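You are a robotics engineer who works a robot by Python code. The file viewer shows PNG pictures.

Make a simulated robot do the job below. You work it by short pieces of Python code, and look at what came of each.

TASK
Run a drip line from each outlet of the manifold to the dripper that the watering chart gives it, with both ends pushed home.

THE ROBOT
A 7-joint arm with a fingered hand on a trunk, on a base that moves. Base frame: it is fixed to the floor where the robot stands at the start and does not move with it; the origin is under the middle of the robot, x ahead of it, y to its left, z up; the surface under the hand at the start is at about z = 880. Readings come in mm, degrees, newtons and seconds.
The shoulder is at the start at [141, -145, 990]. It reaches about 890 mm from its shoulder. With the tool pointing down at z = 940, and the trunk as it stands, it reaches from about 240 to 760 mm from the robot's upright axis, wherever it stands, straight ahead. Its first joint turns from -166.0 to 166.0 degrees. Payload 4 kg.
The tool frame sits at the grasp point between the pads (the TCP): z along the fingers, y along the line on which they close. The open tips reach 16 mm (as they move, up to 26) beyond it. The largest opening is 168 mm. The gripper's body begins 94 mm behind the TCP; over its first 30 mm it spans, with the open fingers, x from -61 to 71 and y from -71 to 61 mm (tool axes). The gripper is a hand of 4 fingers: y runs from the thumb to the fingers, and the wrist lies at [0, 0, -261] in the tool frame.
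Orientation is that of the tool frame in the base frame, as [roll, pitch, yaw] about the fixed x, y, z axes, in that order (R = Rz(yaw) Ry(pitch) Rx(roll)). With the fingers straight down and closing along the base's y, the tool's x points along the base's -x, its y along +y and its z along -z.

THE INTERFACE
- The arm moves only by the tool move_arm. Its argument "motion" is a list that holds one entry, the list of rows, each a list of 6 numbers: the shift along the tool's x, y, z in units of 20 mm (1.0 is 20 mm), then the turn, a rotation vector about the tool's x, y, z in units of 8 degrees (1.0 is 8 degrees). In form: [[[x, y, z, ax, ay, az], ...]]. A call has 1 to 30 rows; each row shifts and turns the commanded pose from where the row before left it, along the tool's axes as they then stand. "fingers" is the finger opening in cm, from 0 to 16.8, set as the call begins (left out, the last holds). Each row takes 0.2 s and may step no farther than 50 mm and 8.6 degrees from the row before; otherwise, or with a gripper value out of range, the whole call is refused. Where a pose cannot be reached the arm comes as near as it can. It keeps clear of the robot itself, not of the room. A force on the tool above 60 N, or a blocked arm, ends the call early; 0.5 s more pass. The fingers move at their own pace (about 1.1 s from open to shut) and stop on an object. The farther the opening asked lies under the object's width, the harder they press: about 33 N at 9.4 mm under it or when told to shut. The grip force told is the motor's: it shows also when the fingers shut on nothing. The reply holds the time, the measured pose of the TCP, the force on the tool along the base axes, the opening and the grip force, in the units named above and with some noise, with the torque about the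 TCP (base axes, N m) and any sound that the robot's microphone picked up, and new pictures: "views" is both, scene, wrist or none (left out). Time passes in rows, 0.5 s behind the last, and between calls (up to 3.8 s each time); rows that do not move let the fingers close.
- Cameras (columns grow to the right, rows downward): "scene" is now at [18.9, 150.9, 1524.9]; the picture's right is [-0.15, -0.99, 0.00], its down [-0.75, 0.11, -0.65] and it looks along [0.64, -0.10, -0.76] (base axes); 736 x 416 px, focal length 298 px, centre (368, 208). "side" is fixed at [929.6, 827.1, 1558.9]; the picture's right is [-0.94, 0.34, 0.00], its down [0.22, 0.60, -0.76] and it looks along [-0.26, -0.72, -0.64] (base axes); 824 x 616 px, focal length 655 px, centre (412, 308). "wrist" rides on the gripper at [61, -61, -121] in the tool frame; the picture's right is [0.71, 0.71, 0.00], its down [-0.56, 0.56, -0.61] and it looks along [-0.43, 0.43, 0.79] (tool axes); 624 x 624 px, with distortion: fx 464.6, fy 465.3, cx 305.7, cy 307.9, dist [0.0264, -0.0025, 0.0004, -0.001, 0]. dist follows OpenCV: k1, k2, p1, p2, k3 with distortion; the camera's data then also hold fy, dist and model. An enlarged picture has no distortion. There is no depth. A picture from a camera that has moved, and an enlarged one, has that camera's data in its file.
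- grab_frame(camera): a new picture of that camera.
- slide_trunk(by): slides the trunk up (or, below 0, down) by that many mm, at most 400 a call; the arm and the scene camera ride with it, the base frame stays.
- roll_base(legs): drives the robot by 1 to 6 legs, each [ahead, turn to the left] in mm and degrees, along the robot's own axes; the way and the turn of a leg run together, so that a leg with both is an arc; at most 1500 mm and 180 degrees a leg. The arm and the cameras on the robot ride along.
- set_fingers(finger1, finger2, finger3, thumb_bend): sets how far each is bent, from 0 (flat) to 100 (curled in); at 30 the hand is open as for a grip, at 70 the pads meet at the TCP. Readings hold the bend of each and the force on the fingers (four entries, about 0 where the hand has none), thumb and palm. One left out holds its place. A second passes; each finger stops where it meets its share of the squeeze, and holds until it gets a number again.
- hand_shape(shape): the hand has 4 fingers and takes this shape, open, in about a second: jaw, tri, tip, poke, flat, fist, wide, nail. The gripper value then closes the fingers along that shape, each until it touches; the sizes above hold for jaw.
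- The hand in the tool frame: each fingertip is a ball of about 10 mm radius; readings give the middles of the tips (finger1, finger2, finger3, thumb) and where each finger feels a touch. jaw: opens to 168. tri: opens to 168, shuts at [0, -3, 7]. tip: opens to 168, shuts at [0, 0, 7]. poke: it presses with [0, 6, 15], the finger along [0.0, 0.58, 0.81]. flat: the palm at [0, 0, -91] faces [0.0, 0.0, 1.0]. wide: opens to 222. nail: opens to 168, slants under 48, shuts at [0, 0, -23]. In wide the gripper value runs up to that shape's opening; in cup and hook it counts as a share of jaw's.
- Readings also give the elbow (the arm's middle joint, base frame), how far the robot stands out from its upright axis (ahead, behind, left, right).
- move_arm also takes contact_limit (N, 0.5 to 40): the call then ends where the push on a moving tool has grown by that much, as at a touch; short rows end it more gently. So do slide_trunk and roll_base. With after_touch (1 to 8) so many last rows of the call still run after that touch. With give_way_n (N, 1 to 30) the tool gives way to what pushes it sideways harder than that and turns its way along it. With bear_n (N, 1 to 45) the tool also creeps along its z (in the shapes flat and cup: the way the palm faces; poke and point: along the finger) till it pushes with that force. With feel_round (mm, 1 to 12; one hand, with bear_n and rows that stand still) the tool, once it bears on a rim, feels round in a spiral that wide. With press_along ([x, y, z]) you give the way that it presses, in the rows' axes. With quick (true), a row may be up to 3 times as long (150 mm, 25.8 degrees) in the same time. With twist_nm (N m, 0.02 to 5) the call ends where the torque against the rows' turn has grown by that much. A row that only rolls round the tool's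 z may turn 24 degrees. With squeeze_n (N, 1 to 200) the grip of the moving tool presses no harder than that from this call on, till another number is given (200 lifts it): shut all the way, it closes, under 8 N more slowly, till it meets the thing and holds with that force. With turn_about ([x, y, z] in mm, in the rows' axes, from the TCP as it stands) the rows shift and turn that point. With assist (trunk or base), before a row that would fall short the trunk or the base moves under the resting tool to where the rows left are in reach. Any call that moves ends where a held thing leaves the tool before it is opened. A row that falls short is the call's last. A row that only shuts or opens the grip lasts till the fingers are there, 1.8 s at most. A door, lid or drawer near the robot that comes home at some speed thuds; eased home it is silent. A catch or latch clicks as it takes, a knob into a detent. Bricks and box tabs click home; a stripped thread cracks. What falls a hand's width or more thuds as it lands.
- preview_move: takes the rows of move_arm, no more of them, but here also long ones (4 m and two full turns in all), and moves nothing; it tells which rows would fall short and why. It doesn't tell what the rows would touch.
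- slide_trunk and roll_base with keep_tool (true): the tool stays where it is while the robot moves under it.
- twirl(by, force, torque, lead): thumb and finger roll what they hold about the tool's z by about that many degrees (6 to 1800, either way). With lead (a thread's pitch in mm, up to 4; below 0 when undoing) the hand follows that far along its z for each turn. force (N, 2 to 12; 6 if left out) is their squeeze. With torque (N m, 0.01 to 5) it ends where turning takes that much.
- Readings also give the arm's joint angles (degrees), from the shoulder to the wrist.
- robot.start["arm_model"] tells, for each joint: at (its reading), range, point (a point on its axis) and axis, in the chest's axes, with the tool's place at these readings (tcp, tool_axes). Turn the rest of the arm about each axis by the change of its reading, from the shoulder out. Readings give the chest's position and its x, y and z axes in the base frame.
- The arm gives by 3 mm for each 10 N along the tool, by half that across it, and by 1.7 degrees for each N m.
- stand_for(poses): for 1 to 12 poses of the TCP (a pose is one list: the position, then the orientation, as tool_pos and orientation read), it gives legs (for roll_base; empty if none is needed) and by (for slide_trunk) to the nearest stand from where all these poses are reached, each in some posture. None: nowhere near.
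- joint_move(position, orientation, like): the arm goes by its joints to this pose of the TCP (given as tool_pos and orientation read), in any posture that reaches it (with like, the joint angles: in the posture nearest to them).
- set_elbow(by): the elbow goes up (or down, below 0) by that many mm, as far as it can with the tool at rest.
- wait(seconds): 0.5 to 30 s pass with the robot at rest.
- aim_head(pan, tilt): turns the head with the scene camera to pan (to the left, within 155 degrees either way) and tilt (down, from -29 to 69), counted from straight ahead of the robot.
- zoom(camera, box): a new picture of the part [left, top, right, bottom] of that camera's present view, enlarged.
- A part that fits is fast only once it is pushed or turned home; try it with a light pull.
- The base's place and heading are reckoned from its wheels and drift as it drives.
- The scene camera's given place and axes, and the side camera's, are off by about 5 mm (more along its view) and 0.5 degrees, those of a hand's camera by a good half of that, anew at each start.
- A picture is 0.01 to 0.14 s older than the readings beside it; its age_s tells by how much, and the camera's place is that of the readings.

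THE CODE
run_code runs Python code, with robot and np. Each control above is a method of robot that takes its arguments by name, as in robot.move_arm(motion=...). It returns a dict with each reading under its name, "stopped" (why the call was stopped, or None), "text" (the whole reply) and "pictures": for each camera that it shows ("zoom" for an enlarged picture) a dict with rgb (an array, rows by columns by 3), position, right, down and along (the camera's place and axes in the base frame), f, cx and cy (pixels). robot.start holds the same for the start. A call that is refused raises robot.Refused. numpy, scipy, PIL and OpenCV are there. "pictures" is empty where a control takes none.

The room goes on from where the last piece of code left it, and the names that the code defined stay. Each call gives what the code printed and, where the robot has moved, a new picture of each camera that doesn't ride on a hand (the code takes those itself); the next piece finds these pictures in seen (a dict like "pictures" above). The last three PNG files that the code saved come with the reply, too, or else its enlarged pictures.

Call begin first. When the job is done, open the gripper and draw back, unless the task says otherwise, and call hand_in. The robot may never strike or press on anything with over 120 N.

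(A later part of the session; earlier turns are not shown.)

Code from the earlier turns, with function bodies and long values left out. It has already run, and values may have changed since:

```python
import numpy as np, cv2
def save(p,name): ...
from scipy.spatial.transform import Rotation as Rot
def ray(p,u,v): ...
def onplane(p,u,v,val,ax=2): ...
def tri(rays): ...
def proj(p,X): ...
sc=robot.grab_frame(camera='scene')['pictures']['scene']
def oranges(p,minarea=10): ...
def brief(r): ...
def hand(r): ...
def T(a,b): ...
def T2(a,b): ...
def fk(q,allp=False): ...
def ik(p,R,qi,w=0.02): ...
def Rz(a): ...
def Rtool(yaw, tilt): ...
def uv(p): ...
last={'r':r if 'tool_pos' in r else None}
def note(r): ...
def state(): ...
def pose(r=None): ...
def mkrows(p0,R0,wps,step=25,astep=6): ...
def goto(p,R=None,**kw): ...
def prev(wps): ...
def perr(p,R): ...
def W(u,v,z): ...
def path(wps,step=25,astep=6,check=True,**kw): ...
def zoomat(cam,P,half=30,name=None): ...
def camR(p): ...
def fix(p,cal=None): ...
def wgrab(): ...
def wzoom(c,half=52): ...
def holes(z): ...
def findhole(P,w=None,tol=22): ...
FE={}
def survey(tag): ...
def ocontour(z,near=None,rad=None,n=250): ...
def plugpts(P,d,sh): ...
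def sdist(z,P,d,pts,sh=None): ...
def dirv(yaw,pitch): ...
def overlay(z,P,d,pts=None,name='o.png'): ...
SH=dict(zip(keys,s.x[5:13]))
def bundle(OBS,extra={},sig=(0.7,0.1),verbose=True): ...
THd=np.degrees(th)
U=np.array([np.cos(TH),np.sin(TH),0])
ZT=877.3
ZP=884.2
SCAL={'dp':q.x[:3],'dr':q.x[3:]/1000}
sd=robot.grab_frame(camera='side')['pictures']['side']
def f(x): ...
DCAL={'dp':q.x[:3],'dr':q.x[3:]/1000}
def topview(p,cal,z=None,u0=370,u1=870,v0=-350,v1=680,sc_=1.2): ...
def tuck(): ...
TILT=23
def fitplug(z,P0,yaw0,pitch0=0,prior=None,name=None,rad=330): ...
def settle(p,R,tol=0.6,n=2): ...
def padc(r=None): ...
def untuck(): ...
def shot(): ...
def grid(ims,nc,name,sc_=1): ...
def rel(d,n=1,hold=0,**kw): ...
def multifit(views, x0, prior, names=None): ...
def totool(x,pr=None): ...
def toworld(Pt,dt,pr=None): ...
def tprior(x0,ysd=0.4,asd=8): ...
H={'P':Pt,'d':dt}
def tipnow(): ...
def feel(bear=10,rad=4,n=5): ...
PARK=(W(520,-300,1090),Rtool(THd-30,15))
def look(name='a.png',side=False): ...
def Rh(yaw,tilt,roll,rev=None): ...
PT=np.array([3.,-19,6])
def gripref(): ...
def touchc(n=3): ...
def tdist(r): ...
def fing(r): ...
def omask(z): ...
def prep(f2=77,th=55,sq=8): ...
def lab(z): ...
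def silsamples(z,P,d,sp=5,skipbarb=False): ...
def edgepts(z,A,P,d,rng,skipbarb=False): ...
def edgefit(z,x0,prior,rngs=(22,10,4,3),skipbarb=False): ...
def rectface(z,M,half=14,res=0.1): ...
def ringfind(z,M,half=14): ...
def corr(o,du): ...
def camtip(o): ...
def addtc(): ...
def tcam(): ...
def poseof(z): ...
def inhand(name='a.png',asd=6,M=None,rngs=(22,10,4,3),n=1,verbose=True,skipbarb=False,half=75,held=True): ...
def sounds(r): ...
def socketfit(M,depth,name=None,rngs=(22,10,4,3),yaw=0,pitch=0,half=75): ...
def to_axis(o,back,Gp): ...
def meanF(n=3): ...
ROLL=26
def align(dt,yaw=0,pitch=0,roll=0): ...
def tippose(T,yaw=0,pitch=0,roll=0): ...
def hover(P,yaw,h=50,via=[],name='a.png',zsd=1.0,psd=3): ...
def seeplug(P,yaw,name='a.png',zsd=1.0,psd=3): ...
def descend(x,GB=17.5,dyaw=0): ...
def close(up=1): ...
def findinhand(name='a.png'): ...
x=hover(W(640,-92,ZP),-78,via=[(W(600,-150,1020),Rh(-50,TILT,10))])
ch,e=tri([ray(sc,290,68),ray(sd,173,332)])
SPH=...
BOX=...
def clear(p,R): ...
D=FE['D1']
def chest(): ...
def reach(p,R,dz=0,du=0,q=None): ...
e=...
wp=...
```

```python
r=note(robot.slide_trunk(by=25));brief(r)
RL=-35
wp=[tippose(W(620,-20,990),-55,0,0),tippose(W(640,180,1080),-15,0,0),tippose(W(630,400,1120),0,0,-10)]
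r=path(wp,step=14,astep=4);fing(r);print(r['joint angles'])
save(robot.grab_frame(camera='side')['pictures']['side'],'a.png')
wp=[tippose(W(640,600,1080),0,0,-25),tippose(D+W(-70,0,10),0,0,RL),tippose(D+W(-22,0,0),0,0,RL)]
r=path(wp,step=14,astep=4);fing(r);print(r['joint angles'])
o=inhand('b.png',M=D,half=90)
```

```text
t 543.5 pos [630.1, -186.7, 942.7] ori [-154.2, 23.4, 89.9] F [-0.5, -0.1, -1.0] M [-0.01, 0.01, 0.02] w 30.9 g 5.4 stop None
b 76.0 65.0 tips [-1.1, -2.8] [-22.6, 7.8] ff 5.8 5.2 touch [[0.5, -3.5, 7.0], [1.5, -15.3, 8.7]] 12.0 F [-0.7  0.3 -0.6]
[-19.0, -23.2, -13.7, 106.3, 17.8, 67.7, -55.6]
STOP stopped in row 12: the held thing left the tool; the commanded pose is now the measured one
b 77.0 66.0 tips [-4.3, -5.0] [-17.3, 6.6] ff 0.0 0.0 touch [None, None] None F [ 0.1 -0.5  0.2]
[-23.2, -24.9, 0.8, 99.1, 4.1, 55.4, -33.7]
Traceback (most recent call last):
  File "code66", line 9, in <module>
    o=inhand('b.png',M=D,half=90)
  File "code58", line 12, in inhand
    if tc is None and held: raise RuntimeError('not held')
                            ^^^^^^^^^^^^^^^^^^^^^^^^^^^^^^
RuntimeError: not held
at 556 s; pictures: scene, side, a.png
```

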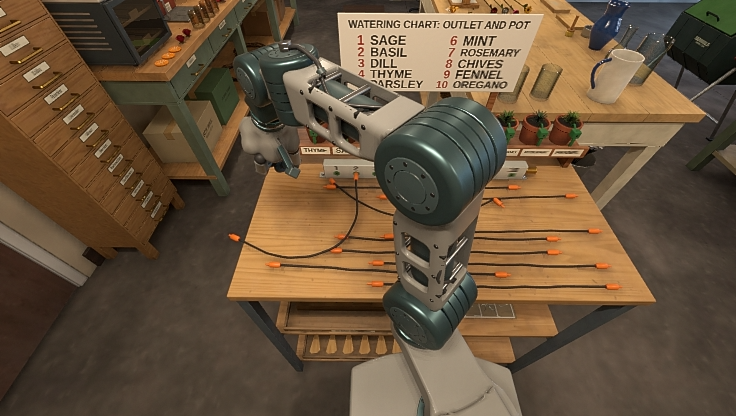

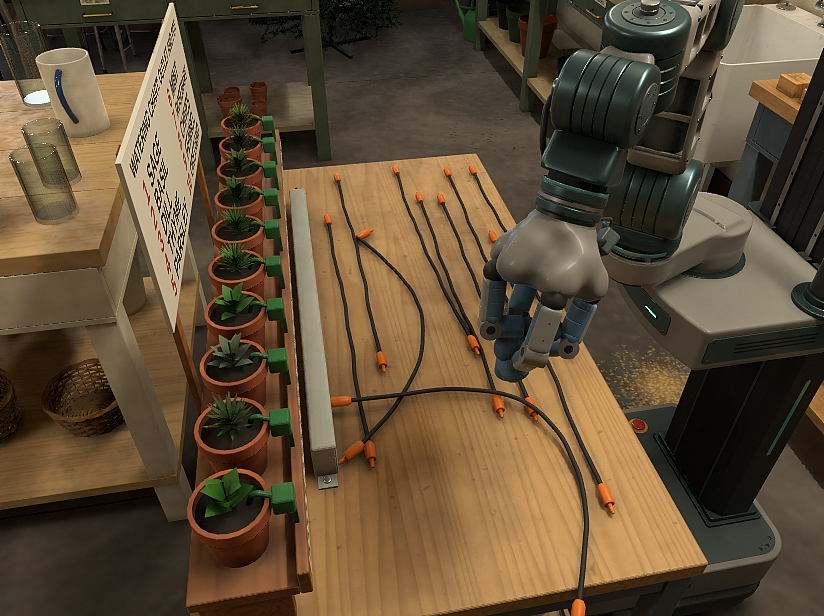

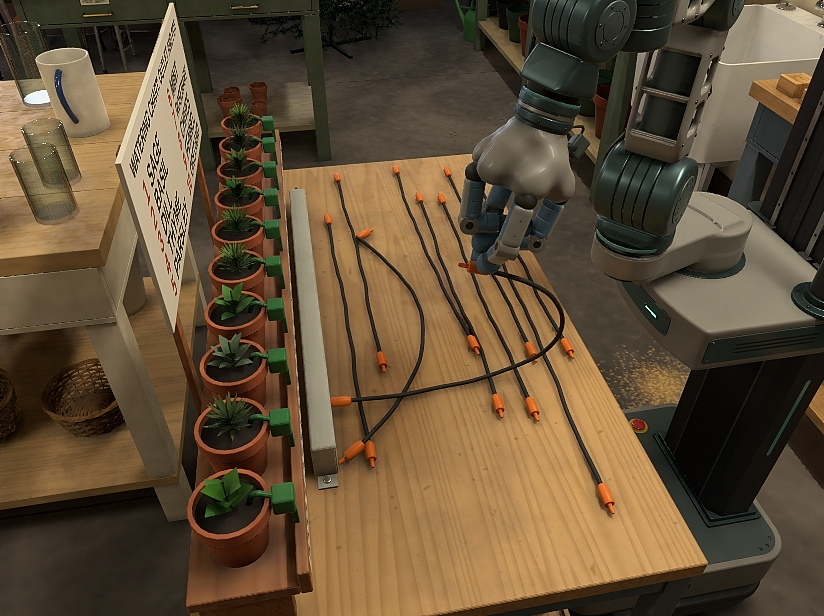

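```python
print(sounds(last['r']))
s=fix(robot.grab_frame(camera='scene')['pictures']['scene'],SCAL);sd2=fix(robot.grab_frame(camera='side')['pictures']['side'],DCAL)
P,e=tri([ray(s,232,237),ray(sd2,578,609)]);print(uv(P),e)
print(uv(onplane(s,246,245,P[2])))
fing(prep(77,56,14))
x=hover(P,60,h=55,zsd=8,psd=15)
```

```text
[]
[559.  695.1 881.6] [0.677355685768544, 0.6773556857687005]
[533.9 651.4 881.6]
b 77.0 56.0 tips [-3.1, -3.3] [-39.3, 6.9] ff 0.1 0.0 touch [None, None] None F [0.2 0.4 0.6]
plug [565.4 699.1 873.1] [62.6 -7.3] q 0.94 147 147 j [-45.3, -33.5, 34.1, 94.5, 38.5, 31.9, -92.0]
at 562 s; pictures: scene, side, a.png
```

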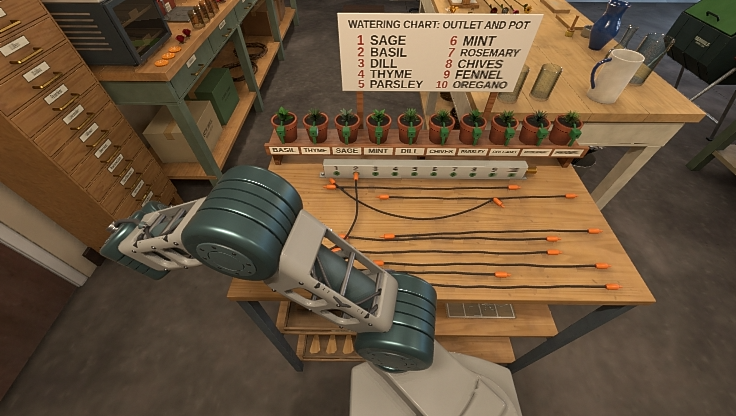

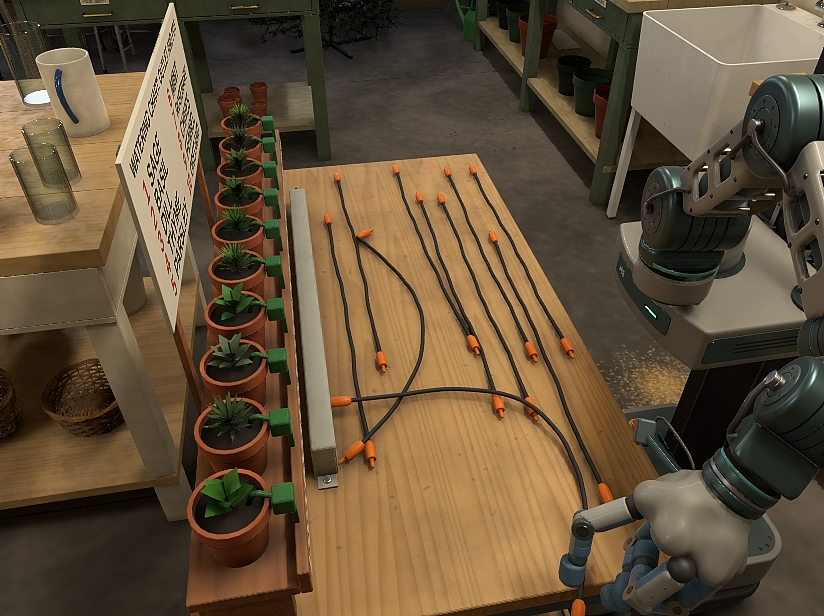

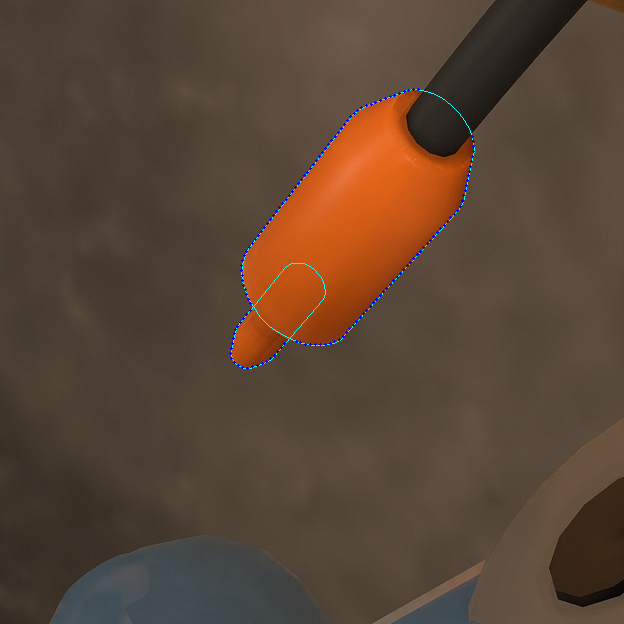

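```python
Gp=np.array([0,-13.5,3.0])
Rg=Rh(x[3]+5,TILT+x[4],24);G=x[:3]-15.5*dirv(x[3],x[4]);tgt=G-Rg@(Gp+np.array([0,-2.5,1.2]))
goto(tgt+[0,0,22],Rg);state()
x2=seeplug(x[:3]-10*dirv(*x[3:]),x[3],None,20,20)
G=x2[:3]-15.5*dirv(x2[3],x2[4]);w=fix(wgrab());p,R=poseof(w);d=G-(p+R@(Gp+np.array([0,-2.5,1.2])));print(uv(d))
r=rel([d[0],d[1],0],1);r=rel([0,0,d[2]],12,contact_limit=2.5);fing(r);print(r['finger forces'])
ims=[wzoom((290,260),75)['rgb']]
r=note(robot.set_fingers(thumb_bend=69));fing(r)
for i in range(3): r=state();fing(r)
r=rel([0,0,25],5);fing(r);r=state();fing(r)
H['d']=Rg.T@dirv(x[3]+5,x[4]);H['P']=Gp+15.5*H['d'];o=findinhand(None);ims.append(o['im']);grid(ims,2,'a.png')
```

```text
plug [565.1 698.2 876.4] [62.4 -7.5] q 0.7 151 151 j [-42.7, -32.6, 37.3, 94.1, 31.2, 32.2, -99.4]
[  1.5  -1.5 -20.8]
b 77.0 56.0 tips [-3.1, -3.3] [-39.3, 6.9] ff 0.1 0.1 touch [None, None] None F [-0.3 -0.1  0. ]
[0.0, 0.1, 0.0, 0.0, 0.1, 0.1]
b 77.0 67.0 tips [-3.6, -4.0] [-26.7, 12.3] ff 3.4 3.0 touch [[1.0, -9.2, 1.0], [-0.6, -20.8, 9.1]] 14.2 F [-0.7  0.4  0.1]
b 76.0 67.0 tips [-0.6, -3.4] [-24.5, 10.1] ff 11.3 11.2 touch [[1.4, -6.1, 1.4], [-0.7, -18.0, 8.8]] 14.2 F [0.6 0.5 0.5]
b 75.0 67.0 tips [-0.7, -1.5] [-22.4, 11.1] ff 11.8 11.9 touch [[1.2, -6.0, 1.0], [-0.6, -17.3, 8.1]] 13.5 F [1.4 0.  0. ]
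b 75.0 67.0 tips [-0.7, -1.5] [-22.4, 11.1] ff 11.7 11.8 touch [[1.0, -5.8, 0.6], [0.0, -16.7, 8.0]] 13.2 F [-0.1  0.8 -0.1]
b 75.0 67.0 tips [-0.7, -1.5] [-22.4, 11.1] ff 11.8 11.7 touch [[0.6, -6.0, 1.1], [0.2, -16.6, 7.7]] 12.5 F [-0.5  0.  -0.1]
b 75.0 67.0 tips [-0.7, -1.5] [-22.4, 11.1] ff 11.8 11.6 touch [[1.5, -6.4, 1.3], [0.2, -17.1, 8.6]] 13.0 F [1.4 0.2 0.3]
inhand tip [-23.6  -6.   22. ] yaw,pitch [ 65.1 -13.4] GB 18.5 G-c [2.1 0.5 3.9] n 71 71
at 572 s; pictures: scene, side, a.png
```

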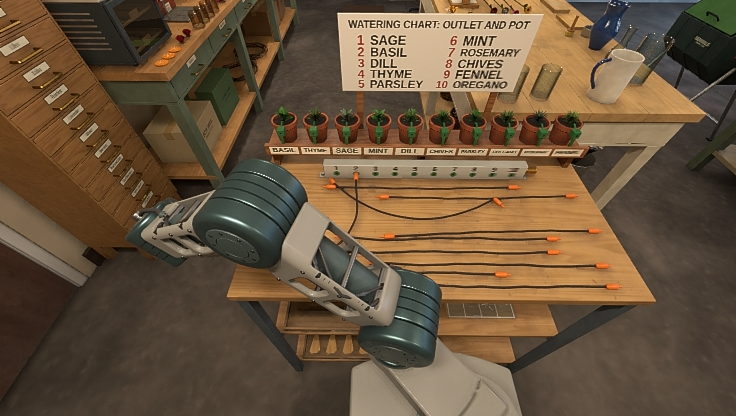

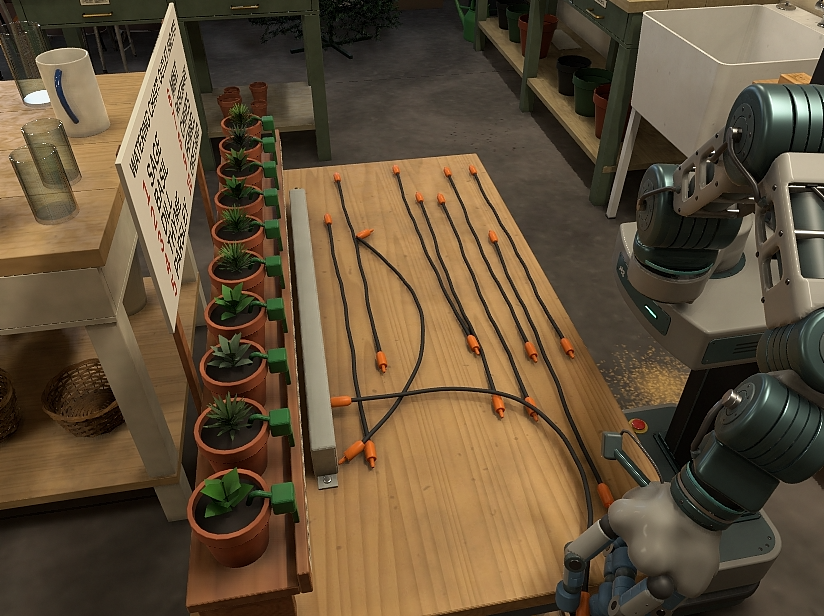

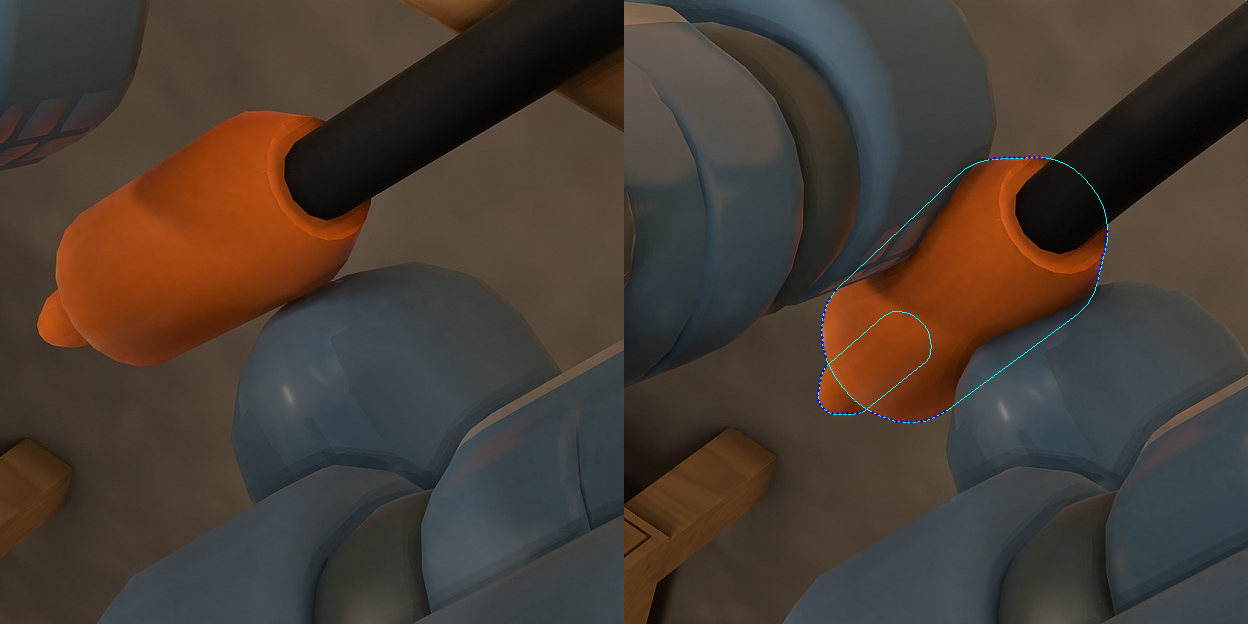

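```python
RL=-28
wp=[tippose(W(610,680,980),45,0,5),tippose(W(690,640,1030),15,0,-15),tippose(D+W(-70,0,5),0,0,RL),tippose(D+W(-22,0,0),0,0,RL)]
print([clear(*w_)[0] for w_ in wp],clear(*tippose(D+W(12,0,0),0,0,RL)))
r=path(wp,step=12,astep=3);fing(r);print(r['joint angles'])
o=inhand('b.png',M=D,half=90)
```

```text
[114.1, 156.2, 90.1, 43.8] (16.7, (-14, 0, -24), 'drip')
b 75.0 67.0 tips [-0.7, -1.5] [-22.4, 11.1] ff 11.4 11.6 touch [[0.3, -6.1, 1.0], [-0.4, -17.2, 8.2]] 13.2 F [-0.2 -0.1 -0.4]
[-22.9, -15.4, 30.2, 78.5, 1.0, 36.5, -36.3]
inhand tip [-24.1  -4.8  20.8] yaw,pitch [0.3 3.6] GB 17.2 G-c [2.  0.8 4. ] n 68 65
 hole-M [-0.   1.1  0. ] 0.89 tip-hole [-22.4   2.3   2.5]
at 581 s; pictures: scene, side, b.png
```

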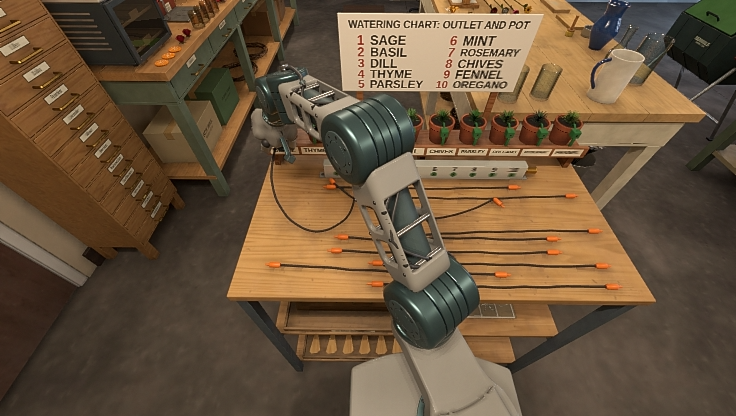

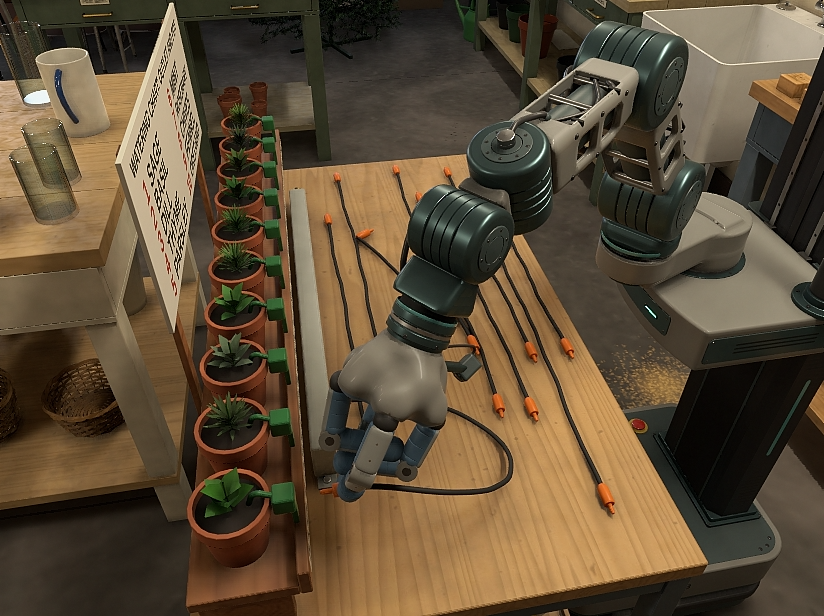

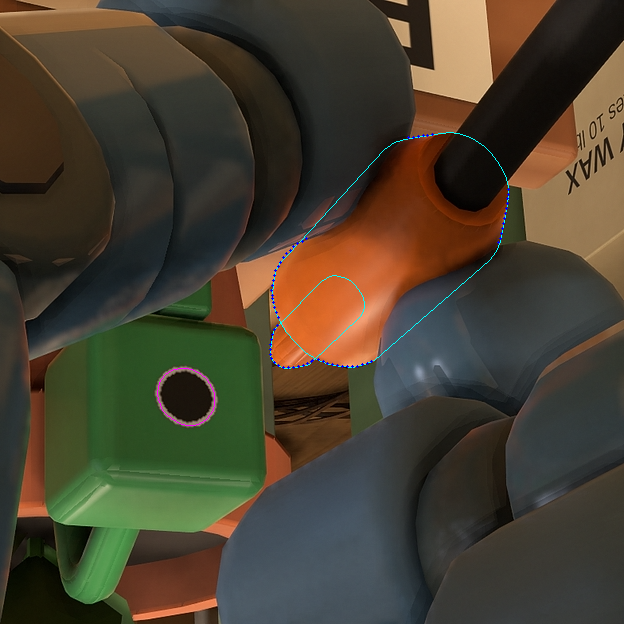

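```python
def servo(M,roll,o=None):
    o=o or inhand(None,M=M,half=90)
    if max(abs(o['x'][3]),abs(o['x'][4]))>1.5:
        goto(*tippose(o['hole']+W(-16,0,0),0,0,roll),check=False);o=inhand(None,M=M,half=85)
    ms=[];tot=np.zeros(3)
    for du in (-9,-4,-3.5):
        if o['hs']<0.3: raise RuntimeError('hole not seen')
        ms.append(uv(o['tip']-o['hole'])-tot);wt=np.arange(1,len(ms)+1)**0.7;e=np.average(ms,0,wt)+tot
        d=np.array([du-e[0],-e[1],-e[2]])
        if du==-3.5: d[0]=0
        rel(W(*d),max(1,int(np.linalg.norm(d)/3)),hold=1);tot+=d
        if du!=-3.5: o=inhand(None,M=M,rngs=(10,4,3),verbose=False);print('  tip-hole',uv(o['tip']-o['hole']),round(o['hs'],2),o['nq'],o['x'][3:])
    return o,e[0]+d[0]
def start(M,u0,name='a.png',fmax=4.5):
    ims=[]
    r=rel(W(3.5-u0,0,0),14,contact_limit=3);fing(r)
    o=inhand(None,M=M,rngs=(10,4,3),skipbarb=True,verbose=False);ims.append(o['im']);dep=uv(o['tip']-M);print('  depth',dep,o['x'][3:]);c0=camtip(o)
    if r['stopped'] and dep[0]<1.2:
        grid(ims,2,name);raise RuntimeError('missed the hole')
    for i in range(6):
        r=rel(W(1.5,0,0),3,hold=2,contact_limit=6);F=uv(np.array(r.get('mean force',r['contact_force'])))
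        o=inhand(None,M=M,rngs=(12,4,3),skipbarb=True,verbose=False);dep=uv(o['tip']-M);sl=uv(camR(o['z'])@(camtip(o)-c0))
        print('  depth',dep,'slip',sl,o['x'][3:],'F',F,'f1',r['finger forces'][0],tdist(r),sounds(r))
        if np.hypot(F[1],F[2])>1.2: rel(W(0,0.35*F[1],0.35*F[2]),1)
        if (F[0]<-fmax and dep[0]>5) or F[0]<-fmax-3 or sl[0]<-1.5: break
    ims.append(o['im']);grid(ims,2,name);return o,dep[0]
o,u0=servo(D,RL,o);o,dep=start(D,u0)
zoomat('side',D+W(-12,0,8),30,'b.png');
```

```text
inhand tip [-24.1  -4.7  20.8] yaw,pitch [-0.3  0.5] GB 17.4 G-c [2.  1.2 3.9] n 72 68
 hole-M [-0.   1.1 -0.6] 0.89 tip-hole [-15.8  -0.3   0.4]
  tip-hole [-9.5  0.1 -0.3] 0.89 81 [-0.3  1. ]
  tip-hole [-2.7  0.6 -0. ] 0.71 79 [-0.5  1.2]
b 75.0 67.0 tips [-0.7, -1.5] [-22.4, 11.1] ff 10.7 11.3 touch [[-0.3, -5.2, 2.0], [0.3, -16.7, 9.0]] 13.5 F [ 0.2 -1.1 -0.3]
  depth [ 2.   1.8 -0.9] [0.2 0.1]
  depth [ 3.1  1.4 -0.8] slip [-0.   0.4 -0.1] [ 1.2 -0.2] F [-1.4  0.3 -0.5] f1 0.0 14.1 []
  depth [ 3.5  1.4 -0.8] slip [-0.2  0.2  0. ] [0.9 0.1] F [-2.6 -0.  -0.7] f1 0.0 14.0 []
  depth [ 5.8  1.6 -0.4] slip [-0.2  0.1 -0.4] [ 0.2 -0.8] F [-4.2 -0.2 -1.4] f1 0.0 13.4 []
  depth [ 6.1  1.9 -0.7] slip [-0.2  0.2 -0.2] [ 0.6 -0.3] F [-2.7 -0.3 -0.8] f1 0.0 13.6 []
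  depth [ 7.3  1.9 -1.1] slip [ 0.1  0.1 -0.3] [-0.5  0.1] F [-4.7 -0.2 -1.2] f1 0.1 13.9 []
at 598 s; pictures: scene, side, a.png, b.png
```

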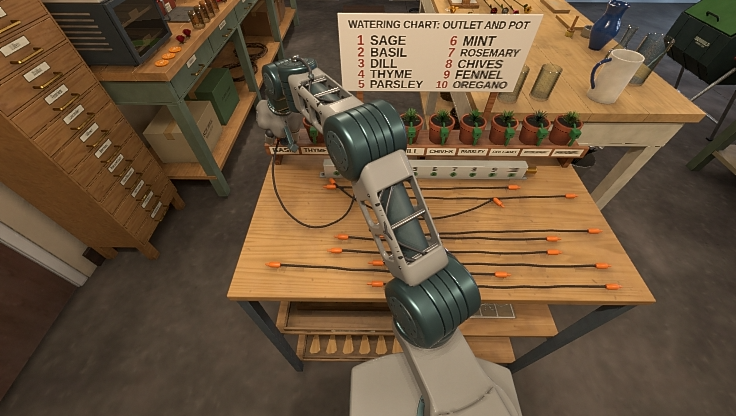

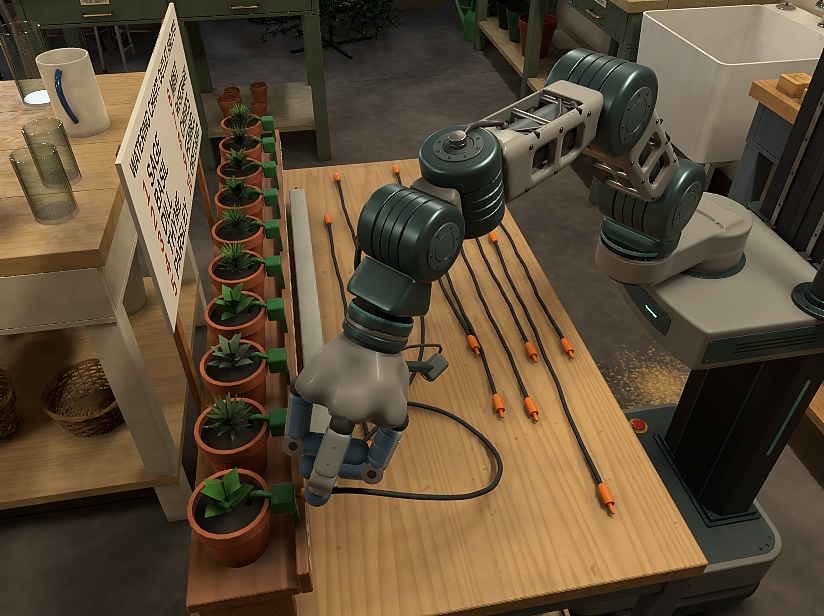

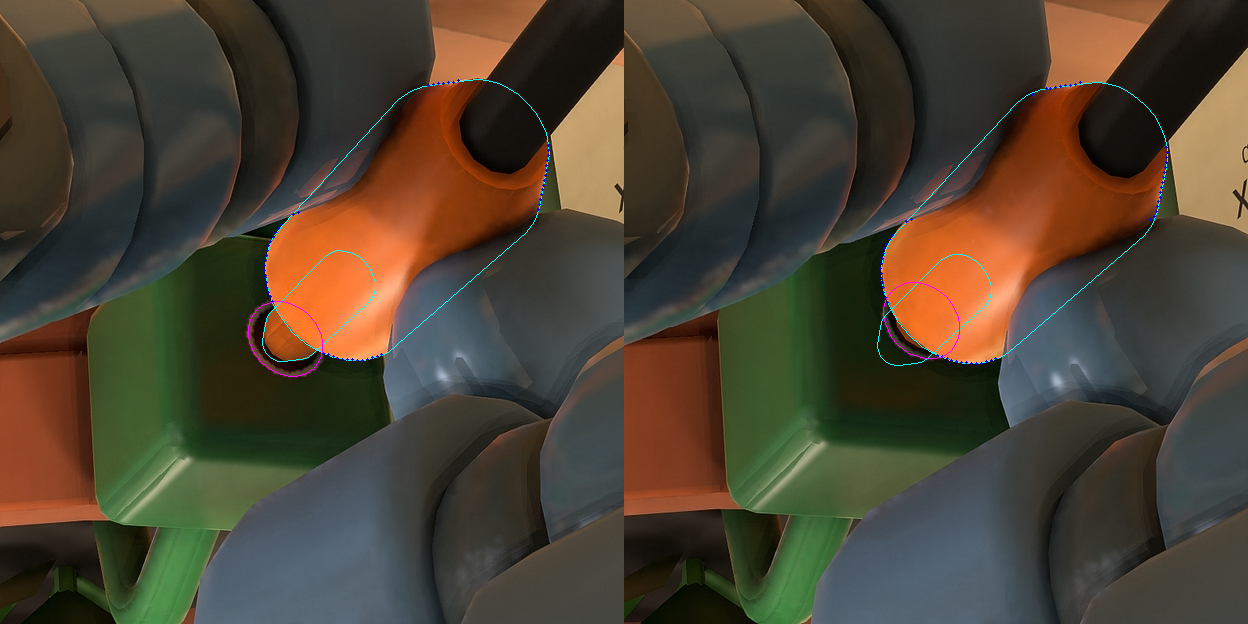

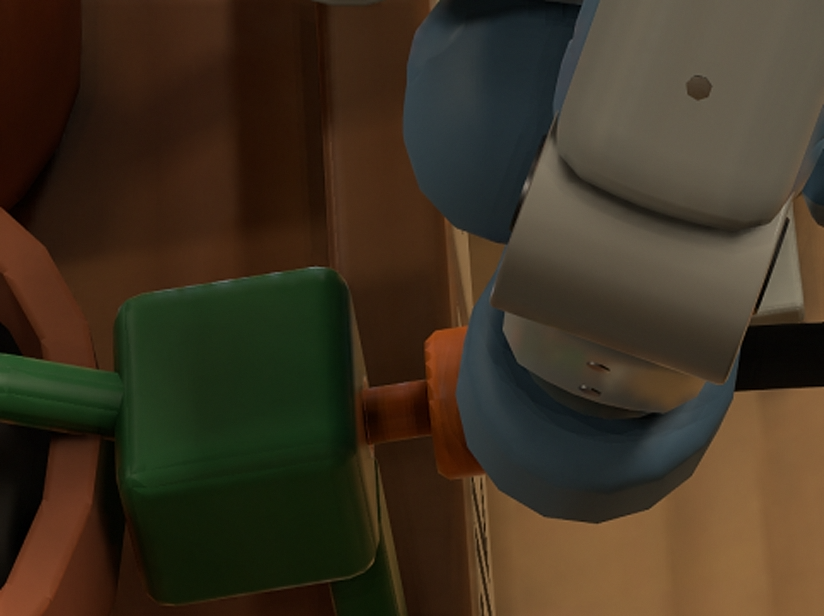

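```python
def axes():
    p,R=pose();e=R@np.array([0,np.cos(np.radians(26)),-np.sin(np.radians(26))]);e=e-U*(e@U);e/=np.linalg.norm(e)
    return e,np.cross(U,e)   # toward finger2, and 'up' out of the pinch
def unload():
    F=meanF();rel(W(0.5*F[0],0.3*F[1],0.3*F[2]),max(1,int(abs(F[0])/4)),hold=1)
def release():
    unload();r=note(robot.set_fingers(thumb_bend=56));e,n=axes();r=rel(2.5*e,1,hold=1);return r
GP2=np.array([0,-13.8,4.0])
def home(M,dep=6.5,name='b.png',rl=True):
    if rl: release()
    rel(W(-8,0,0),3);prep(77,56,14)
    o=socketfit(M,dep,None)
    d=to_axis(o,25,GP2);print('  to taper',uv(d));r=rel(d,3,hold=1)
    r=note(robot.set_fingers(thumb_bend=69))
    for i in range(4):
        r=state()
        if r['finger forces'][4]>9: break
    fing(r)
    if not tdist(r): raise RuntimeError('no taper grip')
    p0=pose()[0];snap=False
    for i in range(16):
        F=uv(np.array(r.get('mean force',r['contact_force'])))
        st=3.0 if F[0]>-11 else 1.5
        r=rel(W(st,np.clip(0.35*F[1],-1,1),np.clip(0.35*F[2],-1,1)),3,hold=3);F=uv(np.array(r.get('mean force',r['contact_force'])))
        if any('snap' in s_ for s_ in sounds(r)): snap=True
        print('  ',uv(pose()[0]-p0),'F',F,r['finger forces'][0:3:2],tdist(r),sounds(r))
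        if (snap and F[0]<-16) or F[0]<-29 or not tdist(r): break
    release();e,n=axes();rel(2*e+6*n+W(-2,0,0),2);rel(10*n+W(-3,0,0),2)
    o=socketfit(M,12,name);print('SNAP' if snap else 'NO SNAP');return snap
home(D);zoomat('side',D+W(-12,0,8),30,'c.png');
```

```text
socket: face-M [-5.6  0.3 -1.3] yaw,pitch [1.4 3.6] n 87 87
  to taper [-0.4  4.4 -5.5]
b 76.0 67.0 tips [-0.9, -2.9] [-21.1, 10.1] ff 10.4 12.0 touch [[-4.1, -4.7, 3.5], [-2.2, -15.8, 7.8]] 12.1 F [-3.4 -1.6  0.4]
   [-2.4  1.5 -0.5] F [-7.3 -1.9  0.1] [0.1, 0.1] 11.6 []
   [-2.1  2.1 -0.5] F [-11.1  -1.5  -0.1] [0.1, 0.0] 11.1 []
   [-2.   2.1 -0.4] F [-12.5  -1.2   0.1] [0.0, 0.1] 11.2 []
   [-0.1  2.3 -0.8] F [-15.3  -1.4   0. ] [0.0, 0.0] 11.8 []
   [ 0.1  2.4 -0.4] F [-16.4  -1.2  -0.4] [0.0, 0.0] 11.5 []
   [1.  2.4 0.9] F [-19.4  -1.   -0. ] [0.0, 0.0] 11.7 []
   [1.2 2.4 0.4] F [-21.2  -0.8  -0.1] [0.1, 0.0] 12.2 []
   [ 1.5  3.7 -0.2] F [-25.4  -1.9   0.3] [0.0, 0.0] 12.0 []
   [ 1.8  3.6 -0.6] F [-26.6  -1.4   0.4] [0.0, 0.1] 13.2 []
   [ 2.9  2.3 -0.1] F [-28.7  -0.8  -0.1] [0.0, 0.1] 12.1 []
   [15.4 -3.5  2.6] F [-24.4  -0.1   0.3] [0.0, 0.0] 12.7 ['heard: snap']
socket: face-M [-0.2  1.  -0.5] yaw,pitch [0.7 1.6] n 120 118
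SNAP
at 628 s; pictures: scene, side, b.png, c.png
```

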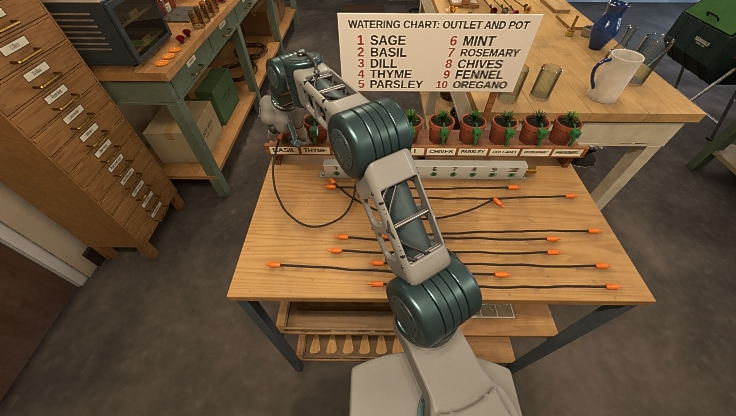

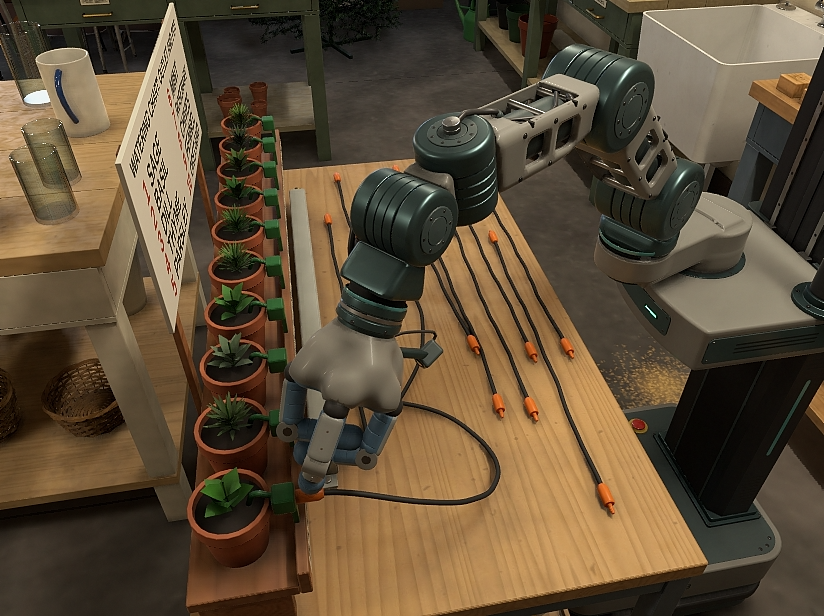

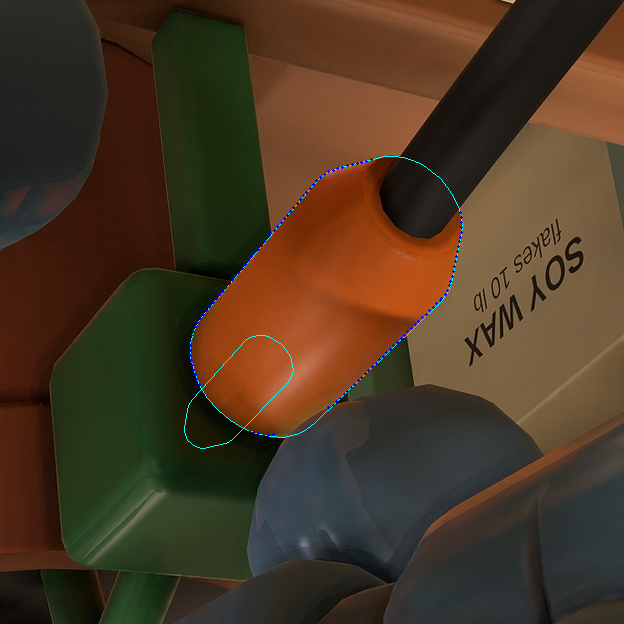

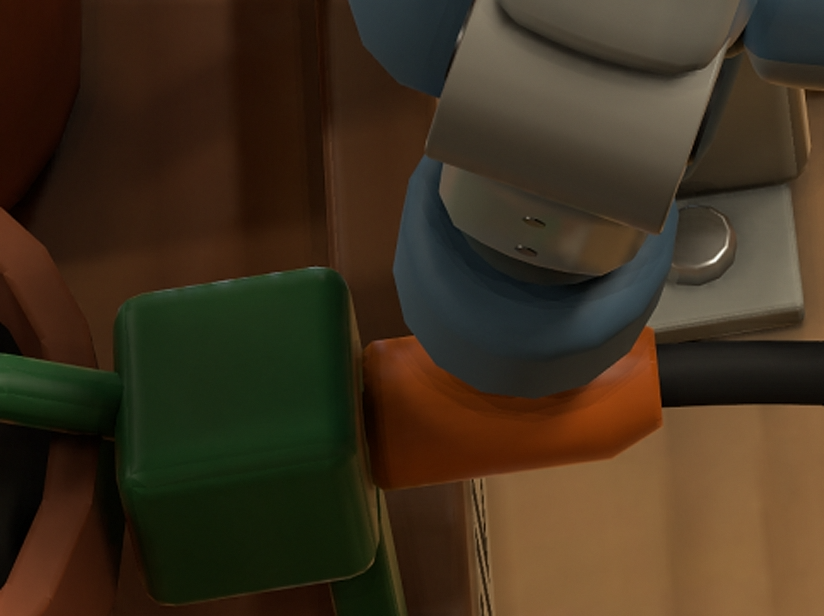

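```python
def retreat():
    e,n=axes();rel(25*n+W(-12,0,10),3);r=rel(W(-40,0,50),4);return r
retreat();print(last['r']['robot x, y, heading'])
path([(W(650,450,1150),Rtool(THd,TILT)),(W(640,150,1120),Rtool(THd,TILT)),(W(600,-100,1100),Rtool(THd,15)),PARK]);state()
z=look('a.png');save(z,'b.png');zoomat('side',W(700,450,930),130,'c.png');
```

```text
[120.6, 150.6, -9.4]
at 640 s; pictures: scene, side, a.png, b.png, c.png
```

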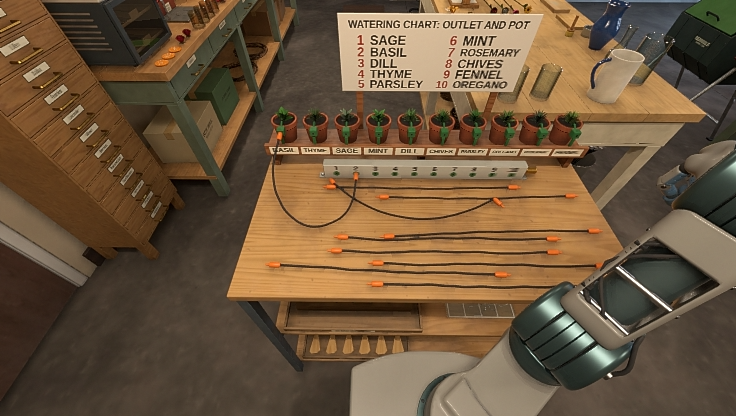

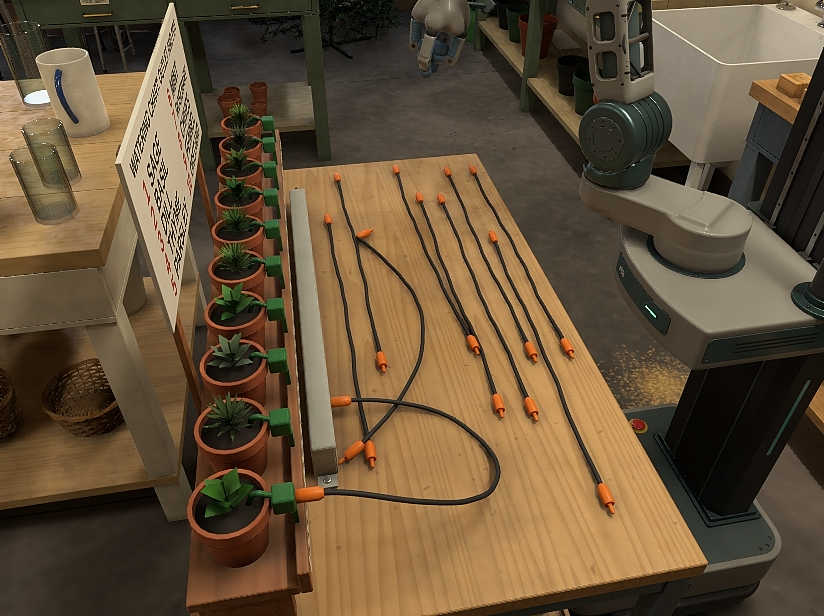

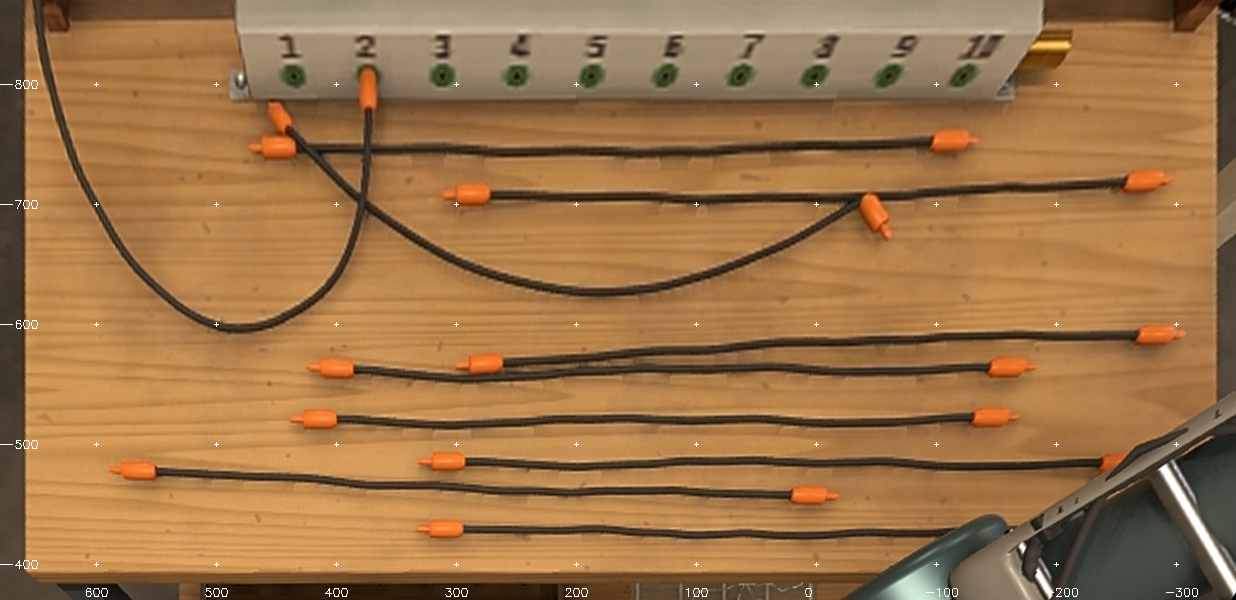

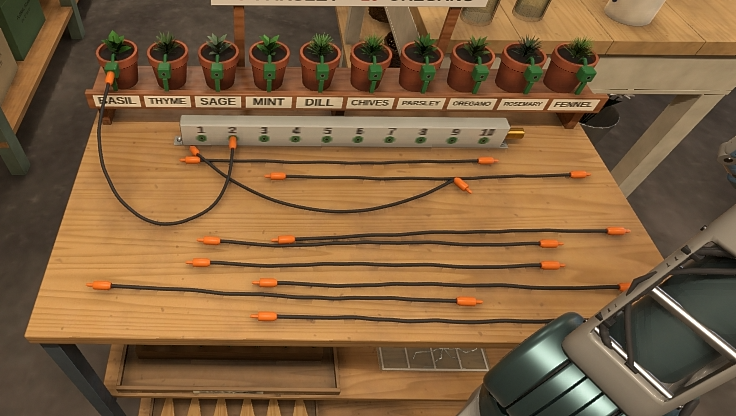

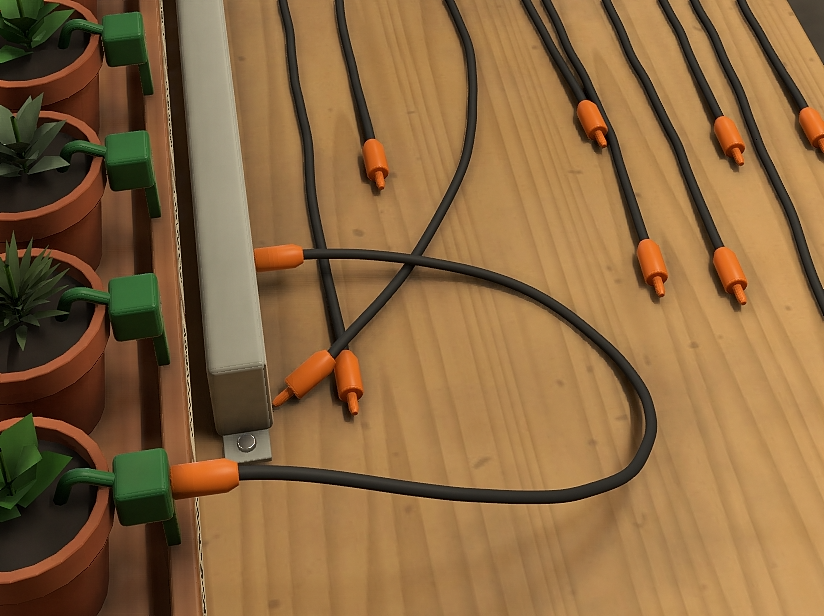

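```python
fing(prep(77,58,8))
def gripref2(r_=7):
    f2=np.array(last['r']['fingertips'][1]);f2[0]=0
    return f2+(10+r_)*np.array([0,-np.cos(np.radians(ROLL)),np.sin(np.radians(ROLL))])
ROLL=24
C=W(627,185,ZT+3);Rg=Rh(90,TILT,ROLL);tgt=C-Rg@gripref2(5)
path([(W(620,-50,1050),Rh(10,TILT,5)),(W(620,150,1000),Rh(60,TILT,15)),(tgt+[0,0,35],Rg)]);state();print(last['r']['joint angles'])
w=fix(wgrab());z=fix(wzoom(proj(w,C),90));im=z['rgb'].copy()
for du in (-5,0,5): cv2.polylines(im,[np.round(proj(z,[C+W(du,-30,0),C+W(du,30,0)])).astype(np.int32)],False,(0,255,255),1)
save(im,'a.png')
```

```text
b 76.0 57.0 tips [-2.8, -3.0] [-37.4, 7.6] ff 0.0 0.1 touch [None, None] None F [-0.   0.8 -0.1]
[38.7, -40.0, 2.1, 146.8, -20.5, 4.3, -167.4]
at 649 s; pictures: scene, side, a.png
```

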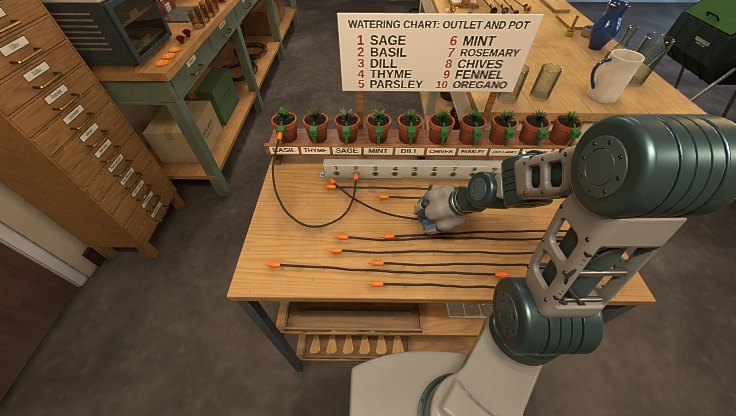

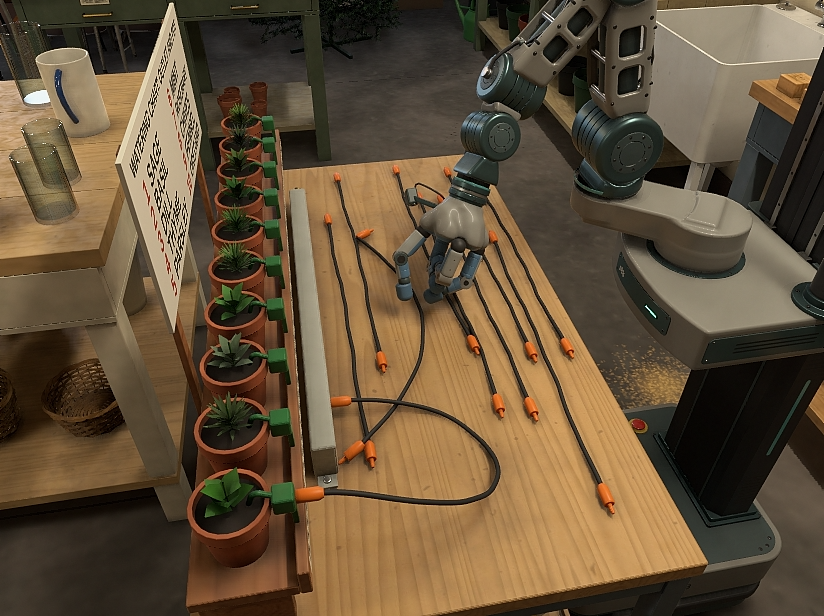

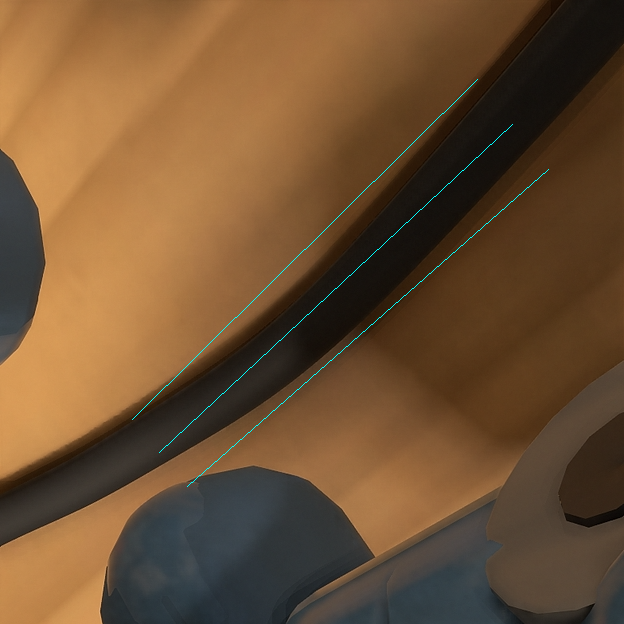

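```python
import types
names=[k for k,v in globals().items() if isinstance(v,types.FunctionType)]
print(names)
state()
```

```text
['save', 'ray', 'onplane', 'tri', 'proj', 'oranges', 'brief', 'hand', 'T', 'T2', 'fk', 'least_squares', 'ik', 'Rz', 'Rtool', 'uv', 'note', 'state', 'pose', 'mkrows', 'path', 'goto', 'prev', 'perr', 'W', 'zoomat', 'camR', 'fix', 'wgrab', 'wzoom', 'holes', 'findhole', 'survey', 'bundle', 'omask', 'ocontour', 'plugpts', 'sdist', 'dirv', 'overlay', 'f', 'topview', 'tuck', 'fitplug', 'settle', 'padc', 'fing', 'untuck', 'shot', 'grid', 'hover', 'descend', 'rel', 'multifit', 'totool', 'toworld', 'tprior', 'align', 'tippose', 'tipnow', 'feel', 'look', 'Rh', 'gripref', 'touchc', 'inhand', 'prep', 'tdist', 'lab', 'silsamples', 'edgepts', 'edgefit', 'rectface', 'ringfind', 'corr', 'camtip', 'addtc', 'tcam', 'poseof', 'sounds', 'socketfit', 'to_axis', 'meanF', 'seeplug', 'close', 'findinhand', 'clear', 'chest', 'reach', 'servo', 'start', 'axes', 'unload', 'release', 'home', 'retreat', 'gripref2']
at 649 s; pictures: scene, side
```

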